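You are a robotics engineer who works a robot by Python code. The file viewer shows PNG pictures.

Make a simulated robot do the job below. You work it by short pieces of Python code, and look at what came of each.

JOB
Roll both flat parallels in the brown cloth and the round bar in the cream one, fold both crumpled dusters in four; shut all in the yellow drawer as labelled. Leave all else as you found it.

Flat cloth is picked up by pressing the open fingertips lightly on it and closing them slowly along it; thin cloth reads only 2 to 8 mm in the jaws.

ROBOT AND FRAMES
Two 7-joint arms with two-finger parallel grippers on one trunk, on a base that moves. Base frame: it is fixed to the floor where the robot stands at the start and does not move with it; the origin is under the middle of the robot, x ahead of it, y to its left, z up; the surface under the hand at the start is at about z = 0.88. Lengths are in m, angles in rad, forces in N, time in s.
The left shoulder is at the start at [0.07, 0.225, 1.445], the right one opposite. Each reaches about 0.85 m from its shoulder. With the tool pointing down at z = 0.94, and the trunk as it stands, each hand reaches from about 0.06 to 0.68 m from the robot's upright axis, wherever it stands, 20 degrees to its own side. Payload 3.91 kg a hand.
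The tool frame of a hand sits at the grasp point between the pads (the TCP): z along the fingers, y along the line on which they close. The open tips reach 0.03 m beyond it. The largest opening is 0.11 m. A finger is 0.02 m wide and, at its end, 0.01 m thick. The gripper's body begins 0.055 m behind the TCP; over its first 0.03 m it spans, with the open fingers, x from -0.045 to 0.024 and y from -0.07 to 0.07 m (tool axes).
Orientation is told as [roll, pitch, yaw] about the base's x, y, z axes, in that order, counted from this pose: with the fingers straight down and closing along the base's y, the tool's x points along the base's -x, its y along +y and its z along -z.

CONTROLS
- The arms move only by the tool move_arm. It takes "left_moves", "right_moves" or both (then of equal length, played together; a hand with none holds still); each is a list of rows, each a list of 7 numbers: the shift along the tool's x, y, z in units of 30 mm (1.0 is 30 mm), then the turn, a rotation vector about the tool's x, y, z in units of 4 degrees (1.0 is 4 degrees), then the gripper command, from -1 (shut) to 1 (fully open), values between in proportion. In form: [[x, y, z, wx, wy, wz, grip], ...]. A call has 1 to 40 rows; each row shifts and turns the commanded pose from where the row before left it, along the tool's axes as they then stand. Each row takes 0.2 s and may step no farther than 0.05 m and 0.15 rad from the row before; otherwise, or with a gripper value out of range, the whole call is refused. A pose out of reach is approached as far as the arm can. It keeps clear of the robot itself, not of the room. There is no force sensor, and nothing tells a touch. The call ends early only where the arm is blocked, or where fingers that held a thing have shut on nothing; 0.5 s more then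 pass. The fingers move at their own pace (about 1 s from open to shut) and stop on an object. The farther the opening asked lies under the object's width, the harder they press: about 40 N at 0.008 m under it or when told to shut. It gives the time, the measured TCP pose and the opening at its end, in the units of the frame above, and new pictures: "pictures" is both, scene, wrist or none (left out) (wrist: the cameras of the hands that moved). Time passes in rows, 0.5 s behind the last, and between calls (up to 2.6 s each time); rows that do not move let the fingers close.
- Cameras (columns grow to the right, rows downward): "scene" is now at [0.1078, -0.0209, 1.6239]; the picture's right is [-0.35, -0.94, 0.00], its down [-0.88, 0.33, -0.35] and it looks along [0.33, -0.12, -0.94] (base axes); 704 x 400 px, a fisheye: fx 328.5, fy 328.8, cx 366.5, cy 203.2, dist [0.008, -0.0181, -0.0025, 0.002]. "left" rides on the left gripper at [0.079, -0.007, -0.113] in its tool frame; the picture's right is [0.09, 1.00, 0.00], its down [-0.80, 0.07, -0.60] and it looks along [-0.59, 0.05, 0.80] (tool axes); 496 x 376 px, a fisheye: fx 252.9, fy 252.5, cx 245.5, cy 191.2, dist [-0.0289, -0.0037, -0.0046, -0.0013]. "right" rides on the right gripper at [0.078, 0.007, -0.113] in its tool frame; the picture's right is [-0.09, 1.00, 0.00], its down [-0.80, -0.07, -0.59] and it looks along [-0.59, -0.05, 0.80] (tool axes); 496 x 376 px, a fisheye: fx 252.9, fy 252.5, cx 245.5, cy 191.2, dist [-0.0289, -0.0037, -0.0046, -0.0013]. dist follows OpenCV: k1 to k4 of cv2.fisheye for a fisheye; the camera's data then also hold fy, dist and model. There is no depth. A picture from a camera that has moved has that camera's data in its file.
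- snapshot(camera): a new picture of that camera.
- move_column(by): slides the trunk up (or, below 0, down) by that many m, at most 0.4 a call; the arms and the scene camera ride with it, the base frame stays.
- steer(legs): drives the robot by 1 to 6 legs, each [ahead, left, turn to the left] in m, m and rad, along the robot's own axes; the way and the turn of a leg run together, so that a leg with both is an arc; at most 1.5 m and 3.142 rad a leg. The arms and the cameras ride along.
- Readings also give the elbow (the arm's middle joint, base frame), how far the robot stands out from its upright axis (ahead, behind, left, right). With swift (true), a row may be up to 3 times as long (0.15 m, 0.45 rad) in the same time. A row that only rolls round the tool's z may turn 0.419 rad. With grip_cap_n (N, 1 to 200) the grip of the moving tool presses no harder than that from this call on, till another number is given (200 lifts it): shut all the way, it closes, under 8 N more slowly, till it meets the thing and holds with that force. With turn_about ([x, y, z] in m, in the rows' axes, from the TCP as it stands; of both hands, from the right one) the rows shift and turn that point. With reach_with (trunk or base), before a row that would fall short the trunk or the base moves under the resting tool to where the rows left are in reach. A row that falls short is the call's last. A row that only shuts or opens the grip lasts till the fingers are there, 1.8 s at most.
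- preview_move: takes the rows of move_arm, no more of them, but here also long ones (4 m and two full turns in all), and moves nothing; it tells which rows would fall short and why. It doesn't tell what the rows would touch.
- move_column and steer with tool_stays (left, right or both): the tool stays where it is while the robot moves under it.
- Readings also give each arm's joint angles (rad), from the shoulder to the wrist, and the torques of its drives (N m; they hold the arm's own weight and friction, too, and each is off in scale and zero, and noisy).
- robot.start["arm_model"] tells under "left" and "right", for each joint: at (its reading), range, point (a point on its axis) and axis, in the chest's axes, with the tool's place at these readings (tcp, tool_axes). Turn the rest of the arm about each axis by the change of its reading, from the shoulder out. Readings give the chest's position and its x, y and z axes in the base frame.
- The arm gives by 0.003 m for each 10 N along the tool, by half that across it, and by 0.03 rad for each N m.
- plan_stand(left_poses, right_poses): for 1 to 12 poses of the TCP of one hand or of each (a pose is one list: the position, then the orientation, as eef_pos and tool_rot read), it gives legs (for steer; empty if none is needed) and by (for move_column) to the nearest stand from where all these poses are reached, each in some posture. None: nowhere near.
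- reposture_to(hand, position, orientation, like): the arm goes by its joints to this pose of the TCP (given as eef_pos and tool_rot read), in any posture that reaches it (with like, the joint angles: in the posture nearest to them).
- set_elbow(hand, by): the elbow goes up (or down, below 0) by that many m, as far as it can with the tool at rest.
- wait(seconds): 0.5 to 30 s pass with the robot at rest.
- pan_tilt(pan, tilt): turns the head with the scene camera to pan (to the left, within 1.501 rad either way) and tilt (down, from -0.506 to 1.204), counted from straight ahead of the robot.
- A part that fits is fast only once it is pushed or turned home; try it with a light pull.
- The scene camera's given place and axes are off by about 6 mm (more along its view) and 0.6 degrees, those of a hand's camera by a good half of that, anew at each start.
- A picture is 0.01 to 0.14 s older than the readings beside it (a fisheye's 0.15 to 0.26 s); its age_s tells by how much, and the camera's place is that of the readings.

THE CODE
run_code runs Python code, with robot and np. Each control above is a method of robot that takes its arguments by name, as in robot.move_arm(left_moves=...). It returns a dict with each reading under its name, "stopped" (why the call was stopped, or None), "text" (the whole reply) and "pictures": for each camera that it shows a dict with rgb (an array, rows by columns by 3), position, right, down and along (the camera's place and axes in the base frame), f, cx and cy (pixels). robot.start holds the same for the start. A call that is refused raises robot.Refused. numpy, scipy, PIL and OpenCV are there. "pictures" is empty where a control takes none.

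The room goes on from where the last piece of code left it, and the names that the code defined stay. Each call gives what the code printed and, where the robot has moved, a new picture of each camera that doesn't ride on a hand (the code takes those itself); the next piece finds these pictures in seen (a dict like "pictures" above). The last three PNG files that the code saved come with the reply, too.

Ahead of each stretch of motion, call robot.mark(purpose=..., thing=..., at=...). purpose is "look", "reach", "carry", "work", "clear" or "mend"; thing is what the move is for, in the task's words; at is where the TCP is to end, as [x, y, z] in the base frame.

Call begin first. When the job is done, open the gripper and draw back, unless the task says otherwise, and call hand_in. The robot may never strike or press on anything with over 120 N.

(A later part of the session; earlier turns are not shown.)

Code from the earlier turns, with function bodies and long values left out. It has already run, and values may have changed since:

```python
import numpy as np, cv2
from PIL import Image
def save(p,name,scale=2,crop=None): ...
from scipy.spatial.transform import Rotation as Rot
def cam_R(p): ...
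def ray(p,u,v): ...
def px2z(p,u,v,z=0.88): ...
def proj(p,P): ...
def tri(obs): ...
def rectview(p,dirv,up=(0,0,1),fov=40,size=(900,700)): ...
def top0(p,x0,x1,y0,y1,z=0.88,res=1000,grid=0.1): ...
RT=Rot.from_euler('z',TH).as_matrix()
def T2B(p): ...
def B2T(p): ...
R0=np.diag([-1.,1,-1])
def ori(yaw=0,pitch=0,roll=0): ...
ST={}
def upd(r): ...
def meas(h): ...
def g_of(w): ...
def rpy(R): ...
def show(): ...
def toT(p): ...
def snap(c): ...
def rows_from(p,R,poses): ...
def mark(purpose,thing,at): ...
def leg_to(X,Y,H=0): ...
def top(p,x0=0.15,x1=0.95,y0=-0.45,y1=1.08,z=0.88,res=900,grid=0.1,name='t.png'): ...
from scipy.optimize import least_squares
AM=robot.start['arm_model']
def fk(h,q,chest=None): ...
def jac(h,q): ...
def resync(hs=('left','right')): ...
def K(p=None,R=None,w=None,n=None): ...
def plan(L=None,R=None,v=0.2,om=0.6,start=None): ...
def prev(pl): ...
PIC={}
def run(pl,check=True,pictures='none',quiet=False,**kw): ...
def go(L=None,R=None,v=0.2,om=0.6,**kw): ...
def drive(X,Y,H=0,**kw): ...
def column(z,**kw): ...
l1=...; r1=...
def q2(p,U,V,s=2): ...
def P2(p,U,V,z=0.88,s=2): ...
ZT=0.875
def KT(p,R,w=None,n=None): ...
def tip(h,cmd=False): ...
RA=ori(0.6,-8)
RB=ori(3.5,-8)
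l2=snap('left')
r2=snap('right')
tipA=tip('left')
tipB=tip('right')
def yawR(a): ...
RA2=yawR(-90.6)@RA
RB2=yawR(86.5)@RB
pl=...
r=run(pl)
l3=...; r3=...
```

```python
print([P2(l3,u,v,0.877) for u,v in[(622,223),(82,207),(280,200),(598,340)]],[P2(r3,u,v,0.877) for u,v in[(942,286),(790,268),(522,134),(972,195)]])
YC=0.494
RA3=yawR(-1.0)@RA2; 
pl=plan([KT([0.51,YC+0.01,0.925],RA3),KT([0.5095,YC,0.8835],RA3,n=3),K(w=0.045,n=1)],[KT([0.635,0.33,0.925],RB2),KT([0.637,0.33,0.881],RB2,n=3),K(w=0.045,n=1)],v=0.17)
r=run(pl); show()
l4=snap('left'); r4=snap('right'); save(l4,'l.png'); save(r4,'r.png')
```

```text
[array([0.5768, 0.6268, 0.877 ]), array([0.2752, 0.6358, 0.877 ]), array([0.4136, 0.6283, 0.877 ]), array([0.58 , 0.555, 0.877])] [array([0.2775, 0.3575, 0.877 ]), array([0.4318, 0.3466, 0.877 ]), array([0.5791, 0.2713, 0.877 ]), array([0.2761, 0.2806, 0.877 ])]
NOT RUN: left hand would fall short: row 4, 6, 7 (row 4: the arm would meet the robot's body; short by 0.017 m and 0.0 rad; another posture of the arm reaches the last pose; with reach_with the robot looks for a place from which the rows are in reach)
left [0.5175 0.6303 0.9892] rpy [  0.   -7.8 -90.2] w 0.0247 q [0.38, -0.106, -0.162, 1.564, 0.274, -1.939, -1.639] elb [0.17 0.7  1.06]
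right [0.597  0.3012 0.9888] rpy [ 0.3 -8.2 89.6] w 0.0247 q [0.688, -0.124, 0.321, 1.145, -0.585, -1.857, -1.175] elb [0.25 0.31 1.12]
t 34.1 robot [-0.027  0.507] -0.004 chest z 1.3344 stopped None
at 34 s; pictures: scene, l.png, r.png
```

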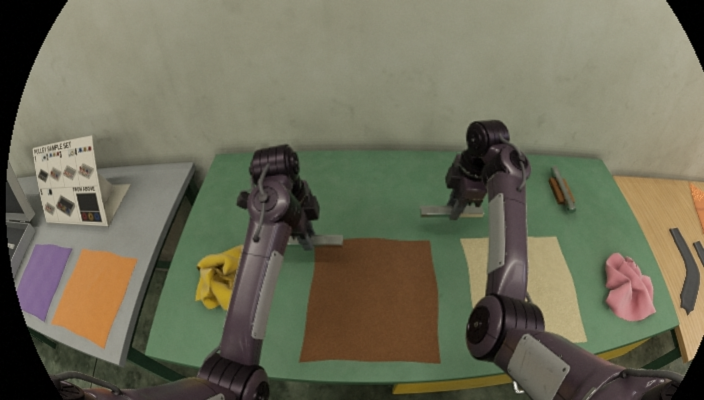

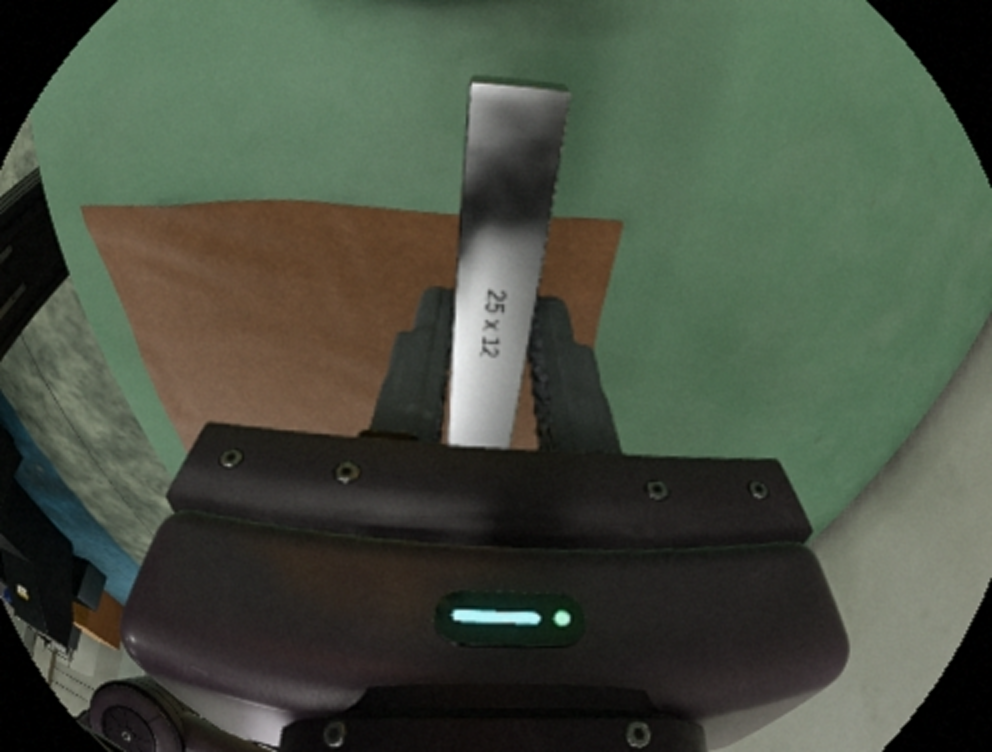

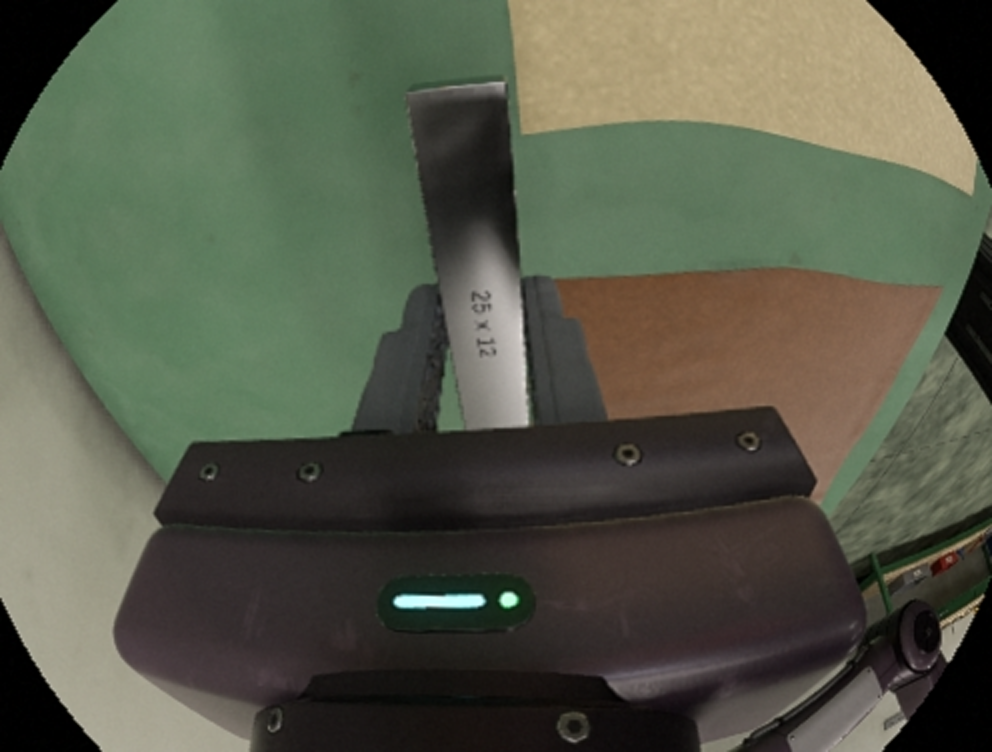

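```python
def shifted(ks,d): return None if ks is None else [dict(k,p=None if k['p'] is None else k['p']+np.array(d)) for k in ks]
Lk=[KT([0.51,YC+0.01,0.925],RA3),KT([0.5095,YC,0.8835],RA3,n=3)];Rk=[KT([0.612,0.28,0.925],RB2),KT([0.612,0.28,0.881],RB2,n=3)]
for dz in(0,0.03,0.05,0.07,0.11):
    print(dz,prev(plan(shifted(Lk,[0,0,-dz]),shifted(Rk,[0,0,-dz]),v=0.17)))
```

```text
0 left hand would fall short: row 4, 6, 7 (row 4: the arm would meet the robot's body; short by 0.017 m and 0.0 rad; another posture of the arm reaches the last pose; with reach_with the robot looks for a place from which the rows are in reach)
0.03 left hand would fall short: row 4, 5, 6, 7, 8 (row 4: the arm would meet the robot's body; short by 0.023 m and 0.0 rad; another posture of the arm reaches the last pose; with reach_with the robot looks for a place from which the rows are in reach)
0.05 left hand would fall short: row 3, 4, 5, 6, 7, 8 (row 3: the arm would meet the robot's body; short by 0.01 m and 0.0 rad; another posture of the arm reaches the last pose; with reach_with the robot looks for a place from which the rows are in reach)
0.07 left hand would fall short: row 3, 4, 5, 6, 7, 8 (row 3: the arm would meet the robot's body; short by 0.033 m and 0.0 rad; another posture of the arm reaches the last pose; with reach_with the robot looks for a place from which the rows are in reach)
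0.11 left hand would fall short: row 3, 4, 5, 6, 7, 8, 9 (row 3: the arm would meet the robot's body; short by 0.033 m and 0.0 rad; another posture of the arm reaches the last pose; with reach_with the robot looks for a place from which the rows are in reach)
at 34 s; pictures: scene
```

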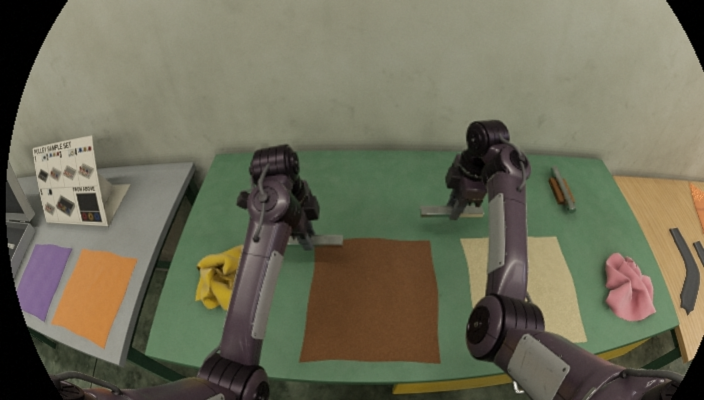

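```python
def chest_at(X=None,Y=None,H=None,Z=None):
    C=RT.T@np.array(ST['chest axes']).T; o=B2T(ST['chest position']).copy()
    if H is not None: C=yawR(H)
    for i,v in enumerate((X,Y,Z)):
        if v is not None: o[i]=v
    return C,o
def ik(h,p,R,q0,q2=None,chest=None,wreg=1e-3):
    rg=np.array(AM[h]['range'])
    def f(q):
        a,B,_,_=fk(h,q,chest); e=[*(a-p)*10,*Rot.from_matrix(B@R.T).as_rotvec()*2,*(wreg*(q-q0))]
        if q2 is not None: e.append(q[1]-q2)
        return np.array(e)
    s=least_squares(f,np.clip(q0,rg[:,0]+1e-3,rg[:,1]-1e-3),bounds=(rg[:,0],rg[:,1])); return s.x,np.linalg.norm(s.fun[:6])
q=np.array(ST['left_joint angles'])
for p,R,g in plan(Lk,v=0.17)['left']:
    q,e=ik('left',p,R,q); print(np.round(q,2),round(e,4),np.round(fk('left',q)[2][3],3))
for q2_ in(-0.3,-0.15,0,0.15,0.3,0.5,0.7):
    qq,e=ik('left',p,R,q,q2_); print(q2_,np.round(qq,2),round(e,4),np.round(fk('left',qq)[2][3],3))
```

```text
[ 0.39 -0.15 -0.24  1.51  0.29 -1.9  -1.57] 0.0 [0.18  0.683 1.068]
[ 0.4  -0.19 -0.31  1.45  0.31 -1.86 -1.52] 0.0 [0.18  0.671 1.071]
[ 0.41 -0.22 -0.35  1.4   0.32 -1.81 -1.49] 0.0 [0.181 0.66  1.074]
[ 0.41 -0.24 -0.36  1.36  0.33 -1.78 -1.48] 0.0 [0.181 0.654 1.076]
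[ 0.4  -0.25 -0.36  1.33  0.32 -1.74 -1.48] 0.0 [0.179 0.652 1.076]
[ 0.4  -0.26 -0.36  1.29  0.32 -1.7  -1.48] 0.0 [0.177 0.649 1.076]
[ 0.39 -0.27 -0.34  1.25  0.32 -1.66 -1.48] 0.0 [0.175 0.647 1.075]
-0.3 [ 0.45 -0.3  -0.41  1.16  0.85 -1.65 -1.93] 0.0 [0.189 0.636 1.087]
-0.15 [ 0.37 -0.25 -0.31  1.28  0.07 -1.66 -1.27] 0.0339 [0.172 0.651 1.072]
0 [ 0.37 -0.24 -0.34  1.29  0.08 -1.65 -1.27] 0.0801 [0.17  0.655 1.07 ]
0.15 [ 0.36 -0.22 -0.37  1.31  0.09 -1.65 -1.25] 0.1286 [0.168 0.66  1.068]
0.3 [ 0.35 -0.2  -0.39  1.33  0.09 -1.64 -1.23] 0.1795 [0.166 0.664 1.066]
0.5 [ 0.34 -0.18 -0.42  1.36  0.06 -1.63 -1.19] 0.2522 [0.163 0.672 1.063]
0.7 [ 1.21  0.28 -1.55  1.22 -1.16 -0.2   0.85] 0.2441 [0.325 0.795 1.232]
at 34 s; pictures: none, as the robot has not moved
```

```python
Lk=[KT([0.515,0.61,0.925],RA3),KT([0.51,YC+0.005,0.905],RA3),KT([0.5095,YC,0.8835],RA3,n=2)];Rk=[KT([0.605,0.29,0.94],RB2),KT([0.612,0.28,0.905],RB2),KT([0.612,0.28,0.881],RB2,n=2)]
for dz in(0.07,0.11):
    print(dz,prev(plan(shifted(Lk,[0,0,-dz]),shifted(Rk,[0,0,-dz]),v=0.17)))
for Z in(1.335,1.40,1.444):
  for nm,RR,pp in[('tilt',RA3,[0.5095,YC,0.8835]),('vert',ori(-90),[0.5095,YC,0.8835]),('vertnear',ori(-90),[0.29,YC+0.1,0.877]),('high',ori(-90),[0.5,YC,1.05])]:
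    for q5 in(-0.8,0.3):
        q0=np.array([0.4,-0.1,-0.2,1.2,q5,-1.5,-1.5-q5+0.3])
        qq,e=ik('left',KT(pp,RR)['p'],RR,q0,chest=chest_at(Z=Z)); print(Z,nm,np.round(qq,2),round(e,4))
```

```text
0.07 left hand would fall short: row 3, 4, 5, 6, 7, 8, 9, 10 (row 3: the arm would meet the robot's body; short by 0.006 m and 0.0 rad; another posture of the arm reaches the last pose; with reach_with the robot looks for a place from which the rows are in reach)
0.11 left hand would fall short: row 3, 4, 5, 6, 7, 8, 9, 10, 11 (row 3: the arm would meet the robot's body; short by 0.014 m and 0.0 rad; another posture of the arm reaches the last pose; with reach_with the robot looks for a place from which the rows are in reach)
1.335 tilt [ 0.47 -0.27 -0.1   1.15 -0.87 -1.64 -0.51] 0.0
1.335 tilt [ 0.39 -0.27 -0.34  1.25  0.3  -1.65 -1.47] 0.0
1.335 vert [ 0.51 -0.24 -0.25  1.1  -0.8  -1.69 -0.44] 0.0
1.335 vert [ 0.46 -0.22 -0.5   1.18  0.34 -1.69 -1.36] 0.0
1.335 vertnear [-0.34 -0.16 -0.17  2.06 -0.9  -1.84 -0.57] 0.0
1.335 vertnear [-0.22  0.26 -0.63  2.1   0.35 -1.78 -1.24] 0.0
1.335 high [ 0.52 -0.26 -0.42  1.52 -0.   -2.01 -1.08] 0.2283
1.335 high [ 0.52 -0.26 -0.42  1.52 -0.   -2.01 -1.08] 0.2283
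1.4 tilt [ 0.5  -0.16 -0.27  0.96 -0.77 -1.39 -0.51] 0.0
1.4 tilt [ 0.38 -0.29 -0.27  1.07  0.27 -1.47 -1.49] 0.0
1.4 vert [ 0.55 -0.17 -0.4   0.91 -0.69 -1.45 -0.45] 0.0
1.4 vert [ 0.45 -0.26 -0.44  0.99  0.34 -1.5  -1.39] 0.0
1.4 vertnear [-0.27  0.03 -0.26  1.87 -0.96 -1.62 -0.36] 0.0
1.4 vertnear [-0.26  0.2  -0.61  1.92  0.41 -1.59 -1.34] 0.0
1.4 high [ 0.48 -0.39 -0.14  1.37 -0.69 -2.01 -0.61] 0.0
1.4 high [ 0.52 -0.19 -0.54  1.42  0.3  -1.97 -1.29] 0.0
1.444 tilt [ 0.54 -0.14 -0.36  0.8  -0.65 -1.24 -0.58] 0.0
1.444 tilt [ 0.42 -0.31 -0.22  0.9   0.22 -1.33 -1.48] 0.0
1.444 vert [ 0.59 -0.16 -0.49  0.74 -0.57 -1.29 -0.52] 0.0
1.444 vert [ 0.48 -0.3  -0.38  0.81  0.31 -1.35 -1.39] 0.0
1.444 vertnear [-0.18  0.19 -0.41  1.74 -0.86 -1.44 -0.27] 0.0
1.444 vertnear [-0.28  0.13 -0.56  1.78  0.42 -1.46 -1.41] 0.0
1.444 high [ 0.47 -0.34 -0.16  1.28 -0.79 -1.89 -0.51] 0.0
1.444 high [ 0.47 -0.19 -0.54  1.35  0.32 -1.86 -1.32] 0.0
at 34 s; pictures: scene
```

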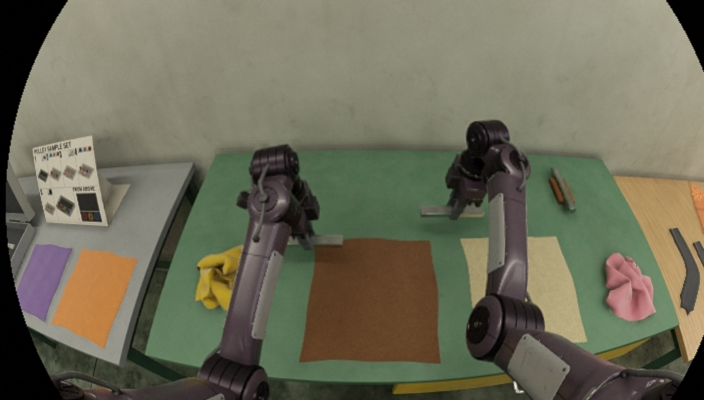

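```python
Lk=[KT([0.51,YC+0.01,0.925],RA3),KT([0.5095,YC,0.8835],RA3,n=3)];Rk=[KT([0.612,0.28,0.925],RB2),KT([0.612,0.28,0.881],RB2,n=3)]
for dz in(0,0.07):
  for dy in(0.03,0.05,0.07,0.09):
    print(dz,dy,prev(plan(shifted(Lk,[0,dy,-dz]),shifted(Rk,[0,dy,-dz]),v=0.17))[:110])
# right arm: how far inward with a vertical tool
for X in(0.50,0.575,0.66):
  for rel in(-0.10,-0.07,-0.05,-0.03,0):
    print(X,rel,prev(plan(None,[KT([X,0.507+rel,0.90],ori(90)),KT([X,0.507+rel,0.877],ori(90))]))[:110])
```

```text
0 0.03 left hand would fall short: row 4, 5, 6 (row 4: the arm would meet the robot's body; short by 0.007 m and 0.0 
0 0.05 left hand would fall short: row 5, 6 (row 5: the arm would meet the robot's body; short by 0.011 m and 0.0 rad
0 0.07 left hand would fall short: row 5 (row 5: the arm would meet the robot's body; short by 0.012 m and 0.0 rad; a
0 0.09 every row is in reach
0.07 0.03 left hand would fall short: row 3, 4, 5, 6, 7, 8 (row 3: the arm would meet the robot's body; short by 0.009 m
0.07 0.05 left hand would fall short: row 3, 4, 5, 6, 7 (row 3: the arm would meet the robot's body; short by 0.018 m an
0.07 0.07 left hand would fall short: row 3, 4, 5, 6, 7 (row 3: the arm would meet the robot's body; short by 0.008 m an
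0.07 0.09 left hand would fall short: row 4, 5, 6, 7 (row 4: the arm would meet the robot's body; short by 0.021 m and 0
0.5 -0.1 every row is in reach
0.5 -0.07 every row is in reach
0.5 -0.05 every row is in reach
0.5 -0.03 every row is in reach
0.5 0 right hand would fall short: row 9, 10 (row 9: the arm would meet the robot's body; short by 0.012 m and 0.0 r
0.575 -0.1 every row is in reach
0.575 -0.07 every row is in reach
0.575 -0.05 every row is in reach
0.575 -0.03 every row is in reach
0.575 0 every row is in reach
0.66 -0.1 right hand would fall short: row 6 (row 6: the arm is stretched; short by 0.019 m and 0.0 rad; the last pose i
0.66 -0.07 right hand would fall short: row 6, 7 (row 6: the arm is stretched; short by 0.01 m and 0.0 rad; the last pose
0.66 -0.05 right hand would fall short: row 5, 6, 7 (row 5: the arm is stretched; short by 0.004 m and 0.0 rad; the last 
0.66 -0.03 right hand would fall short: row 6, 7, 8 (row 6: the arm is stretched; short by 0.015 m and 0.0 rad; the last 
0.66 0 right hand would fall short: row 6, 7, 8, 9 (row 6: the arm is stretched; short by 0.014 m and 0.0 rad; the la
at 34 s; pictures: scene
```

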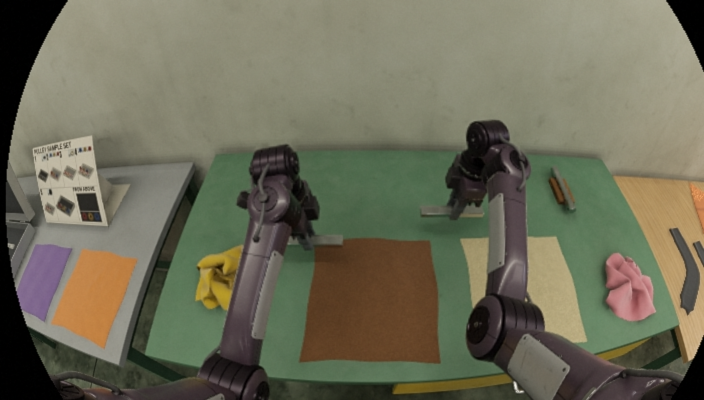

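```python
def rot_b(R): return [float(a) for a in Rot.from_matrix(RT@R@R0).as_euler('xyz')]
def repost(h,k,like):
    q,e=ik(h,k['p'],k['R'],np.array(like,float)); print('like',np.round(q,2),round(e,4))
    r=upd(robot.reposture_to(hand=h,position=[float(a) for a in T2B(k['p'])],orientation=rot_b(k['R']),like=[float(a) for a in q])); resync([h]); print(r['stopped']); return r
column(1.444)
repost('left',KT([0.5095,YC+0.003,0.915],RA3),[0.54,-0.1,-0.45,0.85,-0.8,-1.24,-0.4]); show()
l4=snap('left'); save(l4,'l.png')
print(prev(plan([KT([0.5095,YC,0.8835],RA3,n=3)])))
```

```text
like [ 0.55 -0.12 -0.34  0.88 -0.87 -1.3  -0.38] 0.0
Traceback (most recent call last):
  File "code20", line 7, in <module>
    repost('left',KT([0.5095,YC+0.003,0.915],RA3),[0.54,-0.1,-0.45,0.85,-0.8,-1.24,-0.4]); show()
    ~~~~~~^^^^^^^^^^^^^^^^^^^^^^^^^^^^^^^^^^^^^^^^^^^^^^^^^^^^^^^^^^^^^^^^^^^^^^^^^^^^^^^
  File "code20", line 5, in repost
    r=upd(robot.reposture_to(hand=h,position=[float(a) for a in T2B(k['p'])],orientation=rot_b(k['R']),like=[float(a) for a in q])); resync([h]); print(r['stopped']); return r
          ~~~~~~~~~~~~~~~~~~^^^^^^^^^^^^^^^^^^^^^^^^^^^^^^^^^^^^^^^^^^^^^^^^^^^^^^^^^^^^^^^^^^^^^^^^^^^^^^^^^^^^^^^^^^^^^^^^^^^^^^
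Refused: it found no way there; nothing moved
at 36 s; pictures: scene
```

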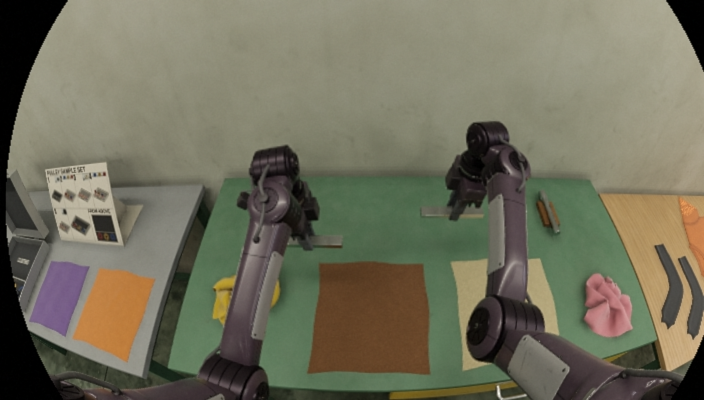

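```python
show()
k=KT([0.5095,YC+0.003,0.915],RA3)
q=np.array([0.55,-0.12,-0.34,0.88,-0.87,-1.3,-0.38])
for q2_ in(-0.1,-0.05,0,0.05,0.1,0.2):
    q,e=ik('left',k['p'],k['R'],q,q2_,wreg=1e-5); print(np.round(q,2),round(e,4))
for nm,ks in dict(a=[k],b=[KT([0.50,0.68,0.95],ori(-90,0,10)),KT([0.5,0.6,0.915],ori(-90,0,10)),k],c=[KT([0.50,0.66,0.95],ori(-90,-8,0)),KT([0.5,0.63,0.90],ori(-90,-8,0)),k]).items():
    print(nm,prev(plan(ks)))
```

```text
left [0.518  0.6317 1.0983] rpy [ -0.1  -7.9 -90.2] w 0.0247 q [0.38, -0.105, -0.164, 1.562, 0.279, -1.937, -1.642] elb [0.17 0.7  1.18]
right [0.5972 0.3022 1.0976] rpy [ 0.3 -8.1 89.6] w 0.0247 q [0.684, -0.122, 0.318, 1.147, -0.569, -1.854, -1.187] elb [0.25 0.31 1.23]
t 36.0 robot [-0.027  0.508] -0.004 chest z 1.4445 stopped None
[ 0.59 -0.1  -0.4   0.84 -0.96 -1.24 -0.26] 0.0
[ 0.7  -0.05 -0.57  0.77 -1.1  -1.07 -0.03] 0.0
[ 0.84 -0.   -0.88  0.71 -1.18 -0.78  0.21] 0.0
[ 1.06  0.04 -1.47  0.75 -1.14 -0.28  0.57] 0.0089
[ 1.06  0.06 -1.47  0.78 -1.13 -0.28  0.58] 0.0329
[ 1.06  0.09 -1.49  0.84 -1.11 -0.28  0.61] 0.0788
a left hand would fall short: row 3, 4, 5, 6 (row 3: the arm would meet the robot's body; short by 0.022 m and 0.0 rad; another posture of the arm reaches the last pose; with reach_with the robot looks for a place from which the rows are in reach)
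b left hand would fall short: row 9 (row 9: the arm would meet the robot's body; short by 0.022 m and 0.052 rad; another posture of the arm reaches the last pose; with reach_with the robot looks for a place from which the rows are in reach)
c left hand would fall short: row 7 (row 7: the arm would meet the robot's body; short by 0.023 m and 0.0 rad; another posture of the arm reaches the last pose; with reach_with the robot looks for a place from which the rows are in reach)
at 36 s; pictures: scene
```

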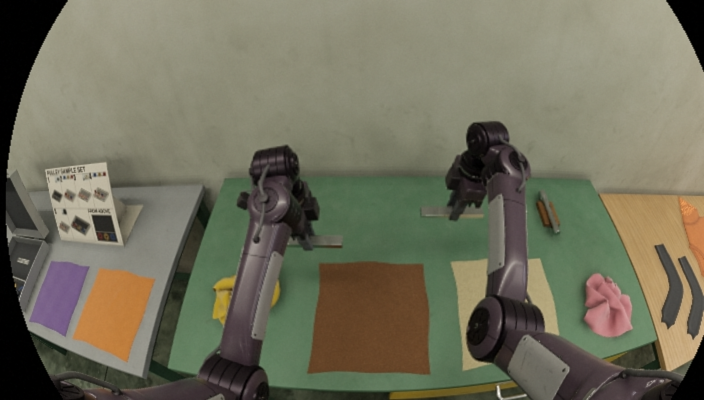

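```python
fin=KT([0.5095,YC,0.8835],RA3,n=2)
opts=dict(c1=[KT([0.505,0.64,0.95],RA3),KT([0.505,0.61,0.905],RA3),KT([0.5095,YC+0.003,0.90],RA3,n=7),fin],
 c2=[KT([0.505,0.63,0.93],RA3),KT([0.5095,YC+0.003,0.90],RA3,n=9),fin],
 b1=[KT([0.505,0.63,0.93],ori(-90,0,0)),KT([0.5095,0.53,0.905],ori(-90,0,0),n=5),KT([0.5095,YC+0.003,0.897],RA3,n=3),fin],
 b2=[KT([0.50,0.66,0.95],ori(-90,6,0)),KT([0.5095,0.55,0.915],ori(-90,3,0),n=5),KT([0.5095,YC+0.003,0.897],RA3,n=4),fin])
for nm,ks in opts.items():
    pl=plan(ks); print(nm,len(pl['left']),prev(pl))
```

```text
c1 14 left hand would fall short: row 5 (row 5: the arm would meet the robot's body; short by 0.023 m and 0.0 rad; another posture of the arm reaches the last pose; with reach_with the robot looks for a place from which the rows are in reach)
c2 15 left hand would fall short: row 5 (row 5: the arm would meet the robot's body; short by 0.005 m and 0.0 rad; another posture of the arm reaches the last pose; with reach_with the robot looks for a place from which the rows are in reach)
b1 14 left hand would fall short: row 8 (row 8: the arm would meet the robot's body; short by 0.017 m and 0.0 rad; another posture of the arm reaches the last pose; with reach_with the robot looks for a place from which the rows are in reach)
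b2 15 left hand would fall short: row 9 (row 9: the arm would meet the robot's body; short by 0.009 m and 0.0 rad; another posture of the arm reaches the last pose; with reach_with the robot looks for a place from which the rows are in reach)
at 36 s; pictures: scene
```

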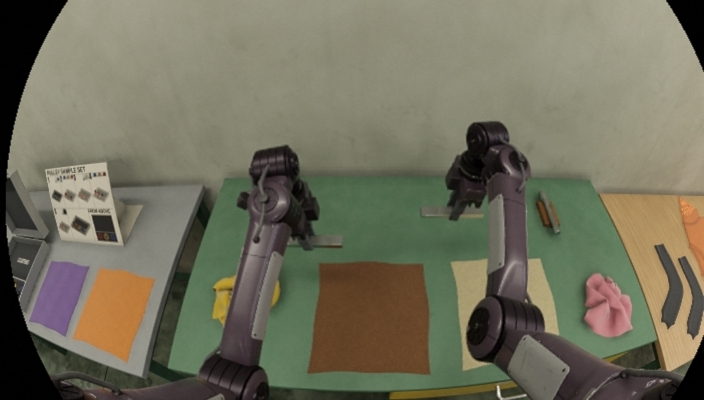

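```python
k=KT([0.5095,YC+0.01,0.925],RA3)
qg,e=ik('left',k['p'],k['R'],np.array([0.84,0,-0.88,0.71,-1.18,-0.78,0.21]),0.0,wreg=1e-5); print(np.round(qg,2),e)
q0=np.array(ST['left_joint angles'])
for s in np.linspace(0,1,7):
    p,R,_,_=fk('left',q0+(qg-q0)*s); print(np.round(p+0.03*R[:,2],3),rpy(R))
```

```text
[ 0.77  0.   -0.71  0.78 -1.21 -0.94  0.15] 1.1278811958986845e-10
[0.515 0.629 1.07 ] [  0.1  -7.9 -90.2]
[0.556 0.609 1.055] [  6.4  -0.2 -90.8]
[0.586 0.577 1.038] [ 12.7   2.8 -92. ]
[0.598 0.54  1.015] [ 16.4   1.9 -93.9]
[0.588 0.51  0.985] [ 16.   -1.5 -95.6]
[0.557 0.495 0.952] [ 10.5  -5.7 -95.2]
[0.509 0.504 0.925] [ -0.  -8. -91.]
at 36 s; pictures: none, as the robot has not moved
```

```python
try:
    repost('left',k,qg); show()
    l4=snap('left'); save(l4,'l.png')
    print(prev(plan([KT([0.5095,YC,0.8835],RA3,n=3)])))
except robot.Refused as e: print('refused',e)
```

```text
like [ 0.77  0.   -0.71  0.78 -1.21 -0.94  0.15] 0.0
refused it found no way there; nothing moved
at 36 s; pictures: scene
```

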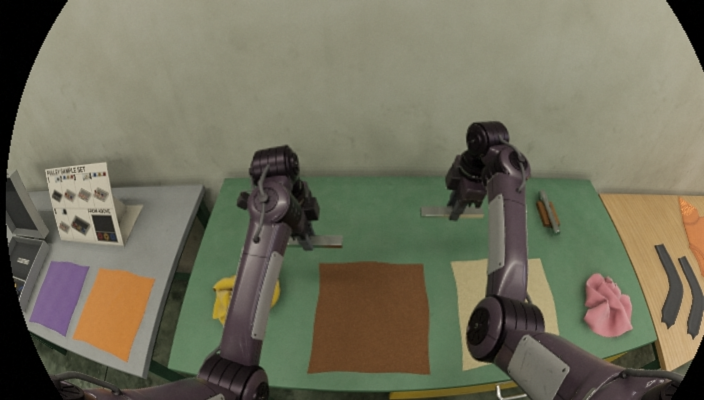

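```python
ok=[]
for y1 in(0.63,0.65,0.67):
  for z1 in(0.93,0.91):
    for n in(7,9,11):
        ks=[KT([0.505,y1,z1],RA3),KT([0.5095,YC+0.003,0.897],RA3,n=n),fin]
        pl=plan(ks); tx=prev(pl); print(y1,z1,n,len(pl['left']),tx[:100])
```

```text
0.63 0.93 7 13 left hand would fall short: row 5 (row 5: the arm would meet the robot's body; short by 0.009 m and 
0.63 0.93 9 15 left hand would fall short: row 5 (row 5: the arm would meet the robot's body; short by 0.006 m and 
0.63 0.93 11 17 left hand would fall short: row 6 (row 6: the arm would meet the robot's body; short by 0.009 m and 
0.63 0.91 7 14 left hand would fall short: row 7 (row 7: the arm would meet the robot's body; short by 0.015 m and 
0.63 0.91 9 16 left hand would fall short: row 7 (row 7: the arm would meet the robot's body; short by 0.01 m and 0
0.63 0.91 11 18 left hand would fall short: row 8 (row 8: the arm would meet the robot's body; short by 0.012 m and 
0.65 0.93 7 13 left hand would fall short: row 6 (row 6: the arm would meet the robot's body; short by 0.022 m and 
0.65 0.93 9 15 left hand would fall short: row 7 (row 7: the arm would meet the robot's body; short by 0.02 m and 0
0.65 0.93 11 17 left hand would fall short: row 7 (row 7: the arm would meet the robot's body; short by 0.005 m and 
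0.65 0.91 7 14 left hand would fall short: row 7 (row 7: the arm would meet the robot's body; short by 0.009 m and 
0.65 0.91 9 16 left hand would fall short: row 8 (row 8: the arm would meet the robot's body; short by 0.017 m and 
0.65 0.91 11 18 left hand would fall short: row 8 (row 8: the arm would meet the robot's body; short by 0.006 m and 
0.67 0.93 7 14 left hand would fall short: row 7 (row 7: the arm would meet the robot's body; short by 0.008 m and 
0.67 0.93 9 15 left hand would fall short: row 7 (row 7: the arm would meet the robot's body; short by 0.018 m and 
0.67 0.93 11 17 left hand would fall short: row 8 (row 8: the arm would meet the robot's body; short by 0.009 m and 
0.67 0.91 7 14 left hand would fall short: row 7 (row 7: the arm would meet the robot's body; short by 0.009 m and 
0.67 0.91 9 16 left hand would fall short: row 8 (row 8: the arm would meet the robot's body; short by 0.02 m and 0
0.67 0.91 11 18 left hand would fall short: row 9 (row 9: the arm would meet the robot's body; short by 0.01 m and 0
at 36 s; pictures: scene
```

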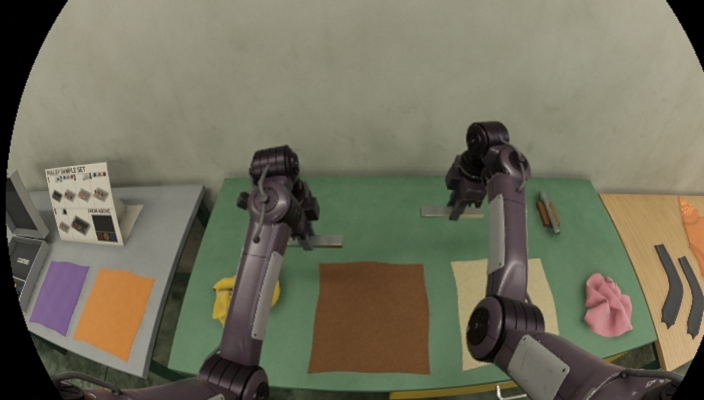

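```python
pl=plan([KT([0.505,0.63,0.93],RA3),KT([0.5095,YC+0.003,0.90],RA3,n=9)])
r=run(pl,check=False); show()
```

```text
left err mm [ -5.3 130.6  22.6] rot 0.38 w 0.0247 tq [15.1, -4.21, -2.56, 8.99, -0.1, 0.06, 0.08]
OFF None
left [0.5042 0.6318 0.9523] rpy [  0.2  -7.8 -90.8] w 0.0247 q [0.257, -0.157, -0.058, 1.309, 0.129, -1.555, -1.616] elb [0.14 0.69 1.16]
right [0.597  0.3028 1.099 ] rpy [ 0.3 -8.2 89.7] w 0.0247 q [0.686, -0.124, 0.318, 1.15, -0.569, -1.857, -1.187] elb [0.25 0.32 1.23]
t 37.8 robot [-0.027  0.508] -0.004 chest z 1.4436 stopped None
at 38 s; pictures: scene
```

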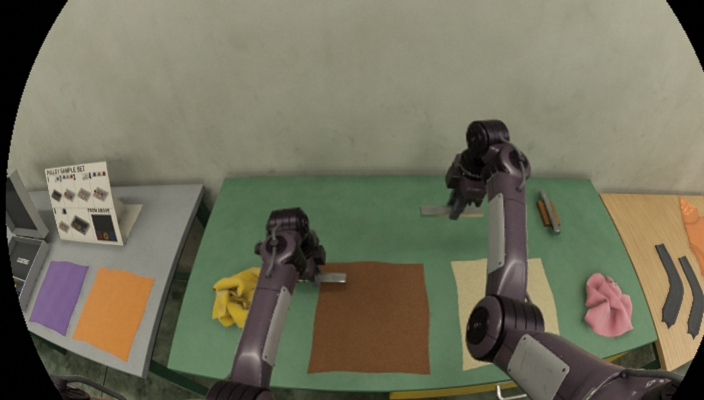

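```python
opts=dict(a=[KT([0.5095,YC+0.003,0.897],RA3,n=8),fin],
 b=[KT([0.507,0.62,0.90],RA3,n=2),KT([0.5095,YC+0.003,0.895],RA3,n=7),fin],
 c=[KT([0.507,0.61,0.915],ori(-90,-3,0),n=2),KT([0.5095,0.55,0.905],ori(-90,-3,0),n=3),KT([0.5095,YC+0.003,0.895],RA3,n=3),fin],
 d=[KT([0.515,0.615,0.915],ori(-90,-6,-6),n=2),KT([0.512,0.55,0.905],ori(-90,-6,-6),n=3),KT([0.5095,YC+0.003,0.895],RA3,n=3),fin],
 e=[KT([0.515,0.615,0.915],ori(-90,-6,6),n=2),KT([0.512,0.55,0.905],ori(-90,-6,6),n=3),KT([0.5095,YC+0.003,0.895],RA3,n=3),fin])
for nm,ks in opts.items():
    pl=plan(ks); print(nm,len(pl['left']),prev(pl)[:120])
print(ori(-90,0,6)[:,2])
```

```text
a 10 every row is in reach
b 11 every row is in reach
c 10 every row is in reach
d 10 every row is in reach
e 10 every row is in reach
[ 1.04528463e-01  2.08166817e-17 -9.94521895e-01]
at 38 s; pictures: scene
```

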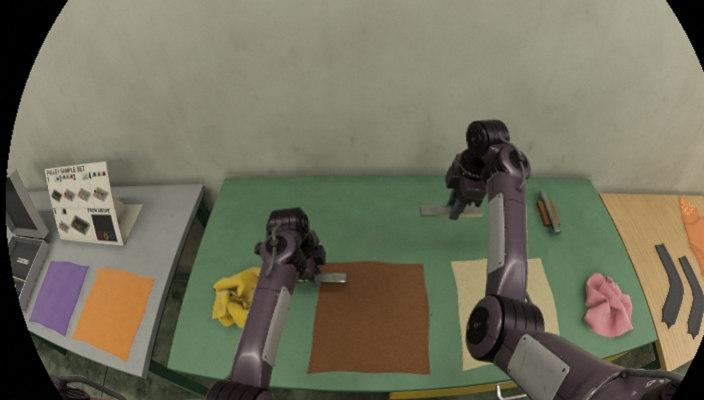

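```python
Lk=[KT([0.5095,YC+0.003,0.897],RA3,n=8),KT([0.5095,YC,0.8835],RA3,n=2),K(w=0.045,n=1)]
Rk=[KT([0.43,0.29,0.925],RB2,n=8),KT([0.42,0.29,0.915],RB2,n=2),K(n=1)]
pl=plan(Lk,Rk); tx=prev(pl); print(tx)
if 'every' not in tx: pl=plan(Lk)
r=run(pl); show()
l4=snap('left'); save(l4,'l.png')
```

```text
every row is in reach
left err mm [-0.1 -0.2  1.3] rot 0.33 w 0.0447 tq [15.54, -6.34, -0.37, 7.36, -0.12, 0.19, 0.01]
right err mm [-0.4  0.4  1.1] rot 0.3 w 0.0247 tq [8.8, 0.3, -1.9, 11.74, -0.05, 0.02, -0.07]
left [0.5095 0.4979 0.9145] rpy [ -0.1  -8.3 -91. ] w 0.0447 q [0.485, -0.171, -0.305, 0.862, -0.504, -1.29, -0.747] elb [0.2  0.68 1.19]
right [0.4196 0.2862 0.9458] rpy [ 0.2 -8.2 90.1] w 0.0247 q [0.0, -0.155, 0.243, 1.623, -0.269, -1.623, -1.548] elb [0.06 0.33 1.15]
t 41.8 robot [-0.027  0.508] -0.004 chest z 1.4444 stopped None
at 42 s; pictures: scene, l.png
```

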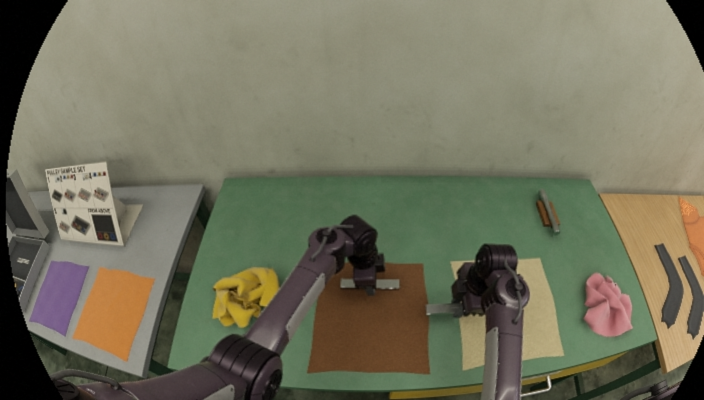

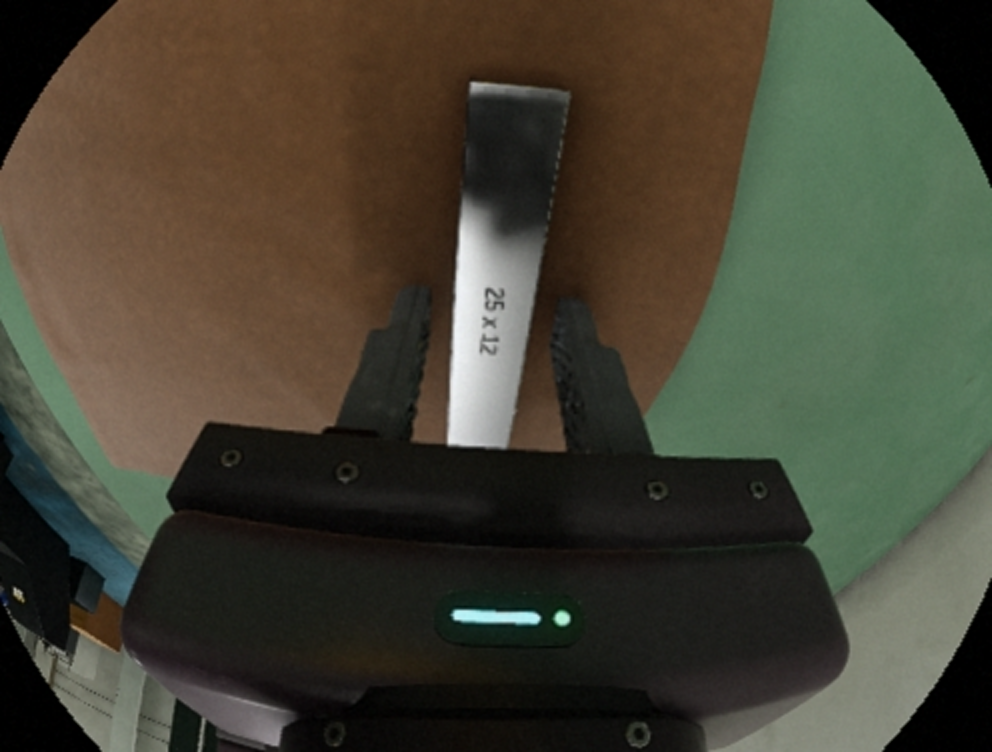

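```python
RL=ori(-91);RR=ori(89)
Lk=[KT([0.515,YC+0.01,0.915],RA3,n=2),KT([0.562,0.596,0.90],RL,0.024,n=6),K(n=2),K(n=1)]
Rk=[KT([0.415,0.31,0.912],RB2,n=2),KT([0.41,0.435,0.897],RB2,n=6),KT([0.41,0.44,0.8825],RB2,n=2),K(w=0.045,n=1)]
pl=plan(Lk,Rk); print(prev(pl))
for nm,Rk2 in dict(a=[KT([0.43,0.31,0.905],ori(90,0,-6),n=2),KT([0.43,0.42,0.897],ori(90,-2,-6),n=5),KT([0.43,0.435,0.8825],RB2,n=3)],
  b=[KT([0.44,0.30,0.90],RB2,n=2),KT([0.44,0.43,0.895],RB2,n=7),KT([0.44,0.435,0.8825],RB2,n=2)],
  c=[KT([0.45,0.29,0.90],RB2,n=2),KT([0.45,0.43,0.895],RB2,n=7),KT([0.45,0.435,0.8825],RB2,n=2)]).items(): print(nm,prev(plan(None,Rk2)))
```

```text
every row is in reach
a every row is in reach
b every row is in reach
c every row is in reach
at 42 s; pictures: scene
```

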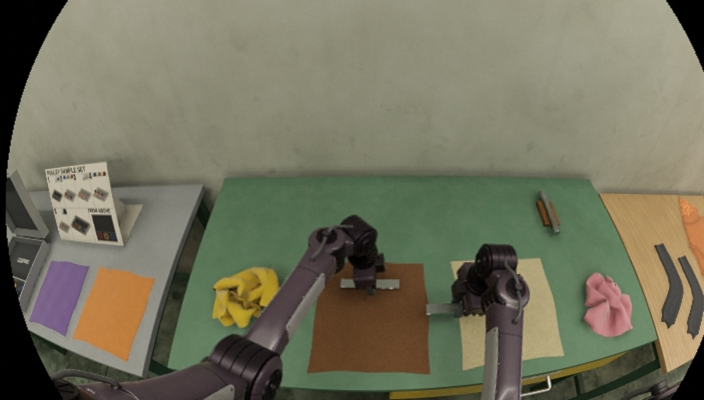

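```python
r=run(pl)
if r:
    mark('reach','the far edge of the brown cloth',[0.562,0.394,0.907])
    r=go(None,[KT([0.425,0.43,0.915],RB2,n=2),KT([0.53,0.40,0.915],RR),KT([0.561,0.394,0.895],RR,0.024,n=2)])
show()
l4=snap('left'); r4=snap('right'); save(l4,'l.png'); save(r4,'r.png')
```

```text
left err mm [ 0.3 -0.7  1.4] rot 0.55 w 0.0237 tq [16.8, -3.61, -0.04, 7.53, -0.01, -0.02, 0.07]
right err mm [-0.6  0.7  0.6] rot 0.18 w 0.0447 tq [7.28, -3.93, -1.23, 10.12, -0.13, 0.08, -0.15]
right err mm [-0.3  0.6  1.3] rot 0.32 w 0.0252 tq [12.77, -2.13, -0.39, 10.44, 0.1, 0.04, -0.1]
left [0.5623 0.5953 0.9307] rpy [ -0.2  -0.5 -91. ] w 0.0237 q [0.628, -0.063, -0.267, 0.754, -0.532, -1.344, -0.813] elb [0.24 0.71 1.21]
right [0.5607 0.3946 0.9263] rpy [-0.2 -0.2 88.9] w 0.0252 q [0.532, -0.089, -0.19, 0.869, -0.131, -1.4, -1.216] elb [0.21 0.31 1.2 ]
t 47.1 robot [-0.027  0.508] -0.004 chest z 1.4443 stopped None
at 47 s; pictures: scene, l.png, r.png
```

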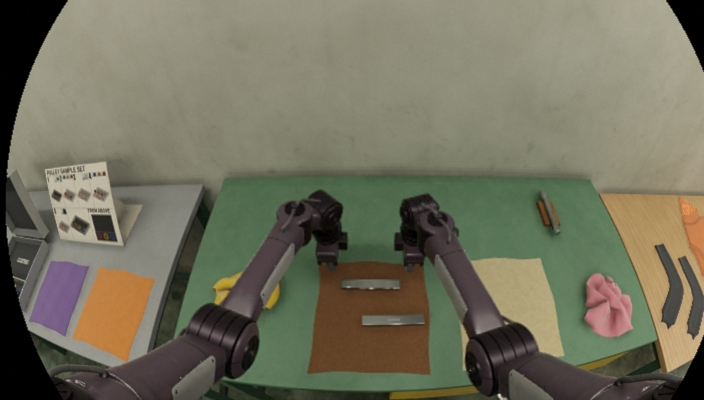

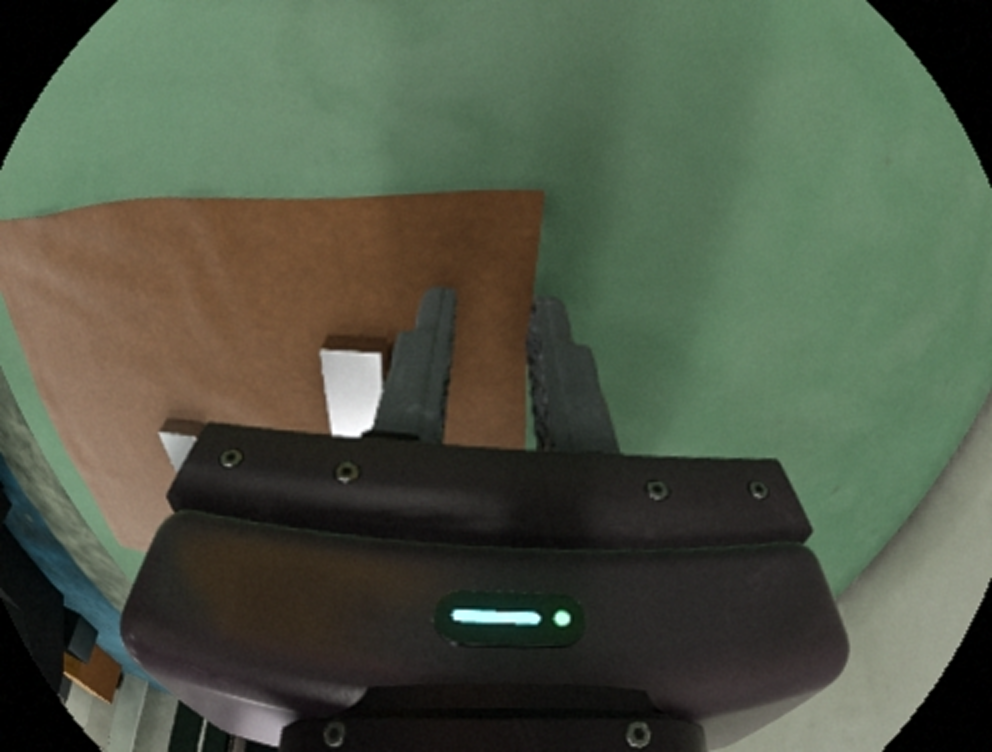

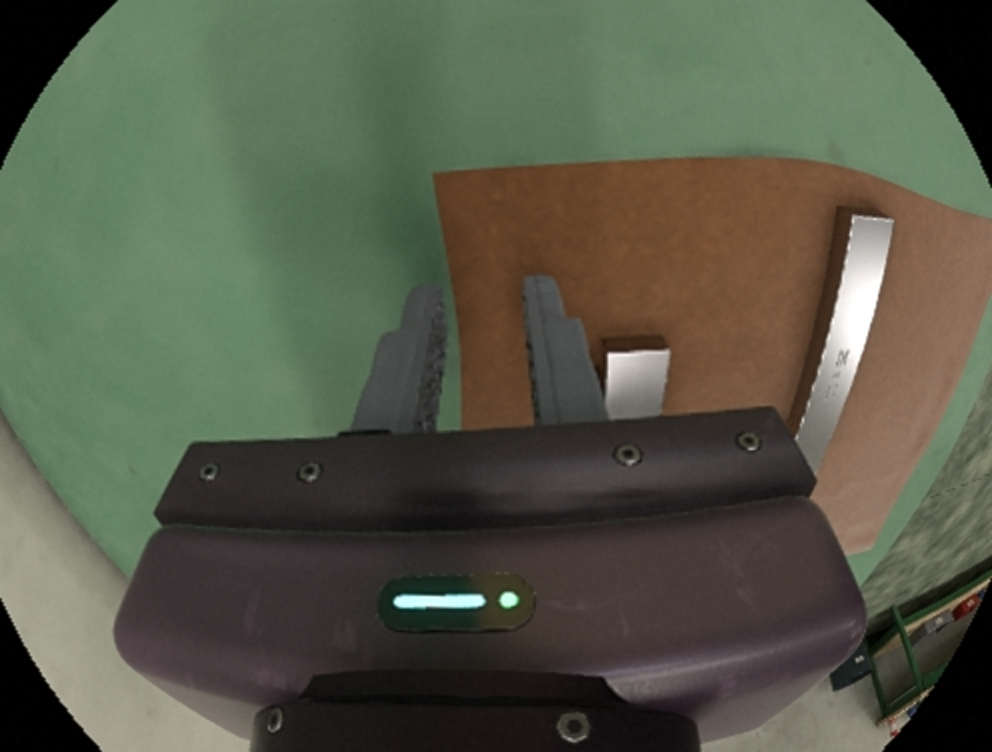

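```python
def overlay_tips(h,p,name,scale=5,crop=(170,90,330,220)):
    P,R=meas(h); w=ST[h+'_width']; im=cv2.resize(p['rgb'][crop[1]:crop[3],crop[0]:crop[2]],None,fx=scale,fy=scale,interpolation=cv2.INTER_CUBIC)
    for sx in(-1,1):
        for sy in(-1,1):
            for dy in(0,0.01):
                uv=proj(p,(P+R@[sx*0.01,sy*(w/2+dy),0.03])[None])[0]; cv2.circle(im,(int((uv[0]-crop[0]+.5)*scale),int((uv[1]-crop[1]+.5)*scale)),3,(255,0,0),-1)
    if name: Image.fromarray(im).save(name)
    return im
Image.fromarray(np.hstack([overlay_tips('left',l4,None),overlay_tips('right',r4,None)])).save('a.png')
print([P2(l4,u,v,0.877) for u,v in[(544,191),(538,250),(531,300),(526,360),(525,440)]])
print([P2(r4,u,v,0.877) for u,v in[(433,174),(445,240),(455,290),(461,340),(462,420)]])
print('A',[P2(l4,u,v,0.889) for u,v in[(321,350),(382,352)]],[P2(r4,u,v,0.889) for u,v in[(607,352),(669,349)]],'B',[P2(r4,u,v,0.889) for u,v in[(852,215),(893,219)]],P2(l4,160,432,0.889))
```

```text
[array([0.5762, 0.6314, 0.877 ]), array([0.5765, 0.6096, 0.877 ]), array([0.5761, 0.5895, 0.877 ]), array([0.5771, 0.5626, 0.877 ]), array([0.5815, 0.5193, 0.877 ])]
[array([0.5748, 0.3511, 0.877 ]), array([0.5743, 0.3748, 0.877 ]), array([0.5737, 0.3941, 0.877 ]), array([0.5745, 0.4152, 0.877 ]), array([0.5799, 0.4547, 0.877 ])]
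A [array([0.4982, 0.57  , 0.889 ]), array([0.5223, 0.5705, 0.889 ])] [array([0.5215, 0.4184, 0.889 ]), array([0.4977, 0.4193, 0.889 ])] B [array([0.4244, 0.3656, 0.889 ]), array([0.4003, 0.3655, 0.889 ])] [0.3993 0.5161 0.889 ]
at 47 s; pictures: a.png
```

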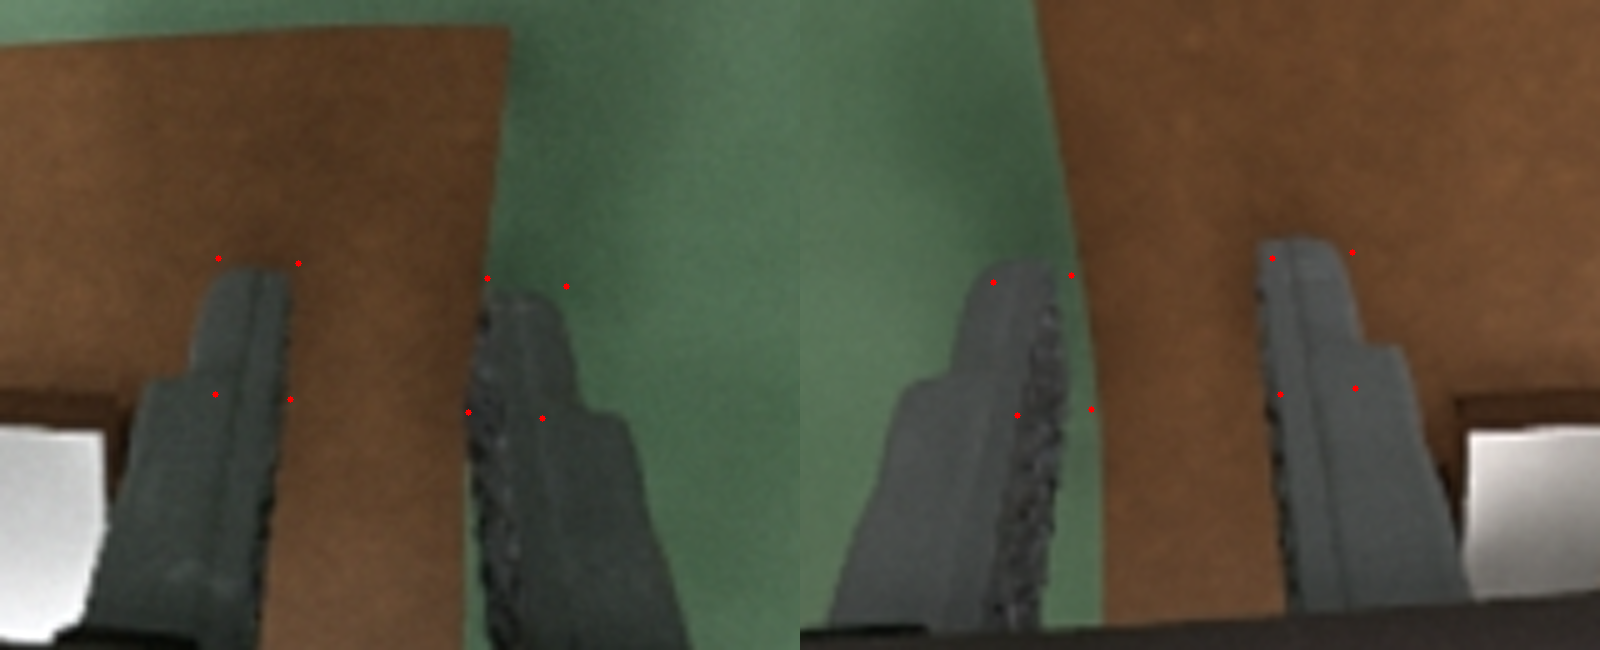

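```python
CORR={'left':(-0.5,1.5),'right':(-3.3,-3.5),'scene':(0,0)}
def snap(c):
    p=toT(robot.snapshot(camera=c)['pictures'][c]); p['cx']=p['cx']+CORR[c][0]; p['cy']=p['cy']+CORR[c][1]; return p
def tq(h): return np.array(ST[h+'_joint torques'])
def fest(h,t0):
    J=jac(h,np.array(ST[h+'_joint angles']))[:3]; return np.round(np.linalg.lstsq(J.T[:4],-(tq(h)-t0)[:4],rcond=None)[0],1)
t0={h:tq(h) for h in('left','right')}
r=go([KT([0.558,0.595,0.876],RL,n=3)],[KT([0.554,0.394,0.876],RR,n=3)])
for h in t0: print(h,tip(h),fest(h,t0[h]))
```

```text
left err mm [ 1.2 -0.5  5.2] rot 0.17 w 0.0234 tq [13.19, -3.25, -0.31, 4.2, -0.06, 0.23, 0.02]
right err mm [1.7 1.  4.8] rot 0.32 w 0.0226 tq [9.25, -1.66, -0.21, 6.19, 0.07, -0.22, -0.1]
left [0.55930319 0.59452642 0.88120012] [-10.4   3.8  19. ]
right [0.55581988 0.39506989 0.88080037] [-25.6  -5.7  33.7]
at 48 s; pictures: scene
```

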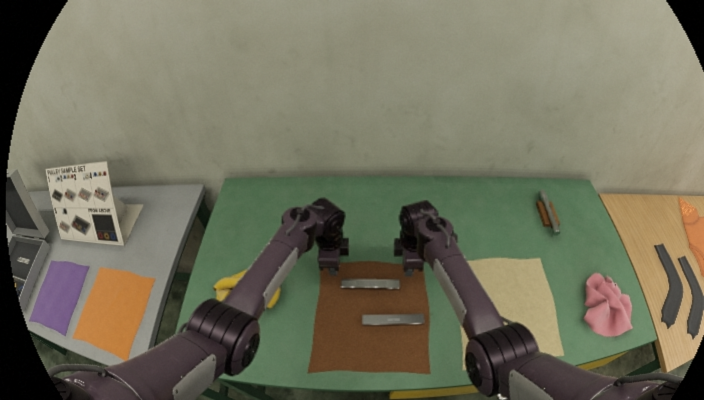

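```python
ZC=0.881
mark('work','the far edge of the brown cloth',[0.552,0.595,0.91])
r=go([KT([0.552,0.595,0.877],RL,0.0,n=6),K(n=2)],[KT([0.548,0.394,0.877],RR,0.0,n=6),K(n=2)],grip_cap_n=25)
for h in t0: print(h,tip(h))
def both(name='h.png',scale=2,crop=None):
    a=snap('left');b=snap('right'); PIC['left']=a;PIC['right']=b
    ims=[]
    for p in(a,b):
        im=p['rgb'] if crop is None else p['rgb'][crop[1]:crop[3],crop[0]:crop[2]]
        ims.append(cv2.resize(im,None,fx=scale,fy=scale,interpolation=cv2.INTER_CUBIC))
    Image.fromarray(np.hstack(ims)).save(name); return a,b
l5,r5=both(scale=3,crop=(110,40,380,240))
```

```text
left err mm [ 1.7 -1.3  4.2] rot 0.49 w 0.0018 tq [13.5, -2.22, -0.15, 5.11, 0.0, -0.22, 0.05]
right err mm [1.2 1.1 3.9] rot 0.34 w 0.0018 tq [10.07, -1.53, 0.26, 7.22, 0.08, -0.22, -0.12]
left [0.55386741 0.59351741 0.88120075]
right [0.54925198 0.39520861 0.88090051]
at 52 s; pictures: scene, h.png
```

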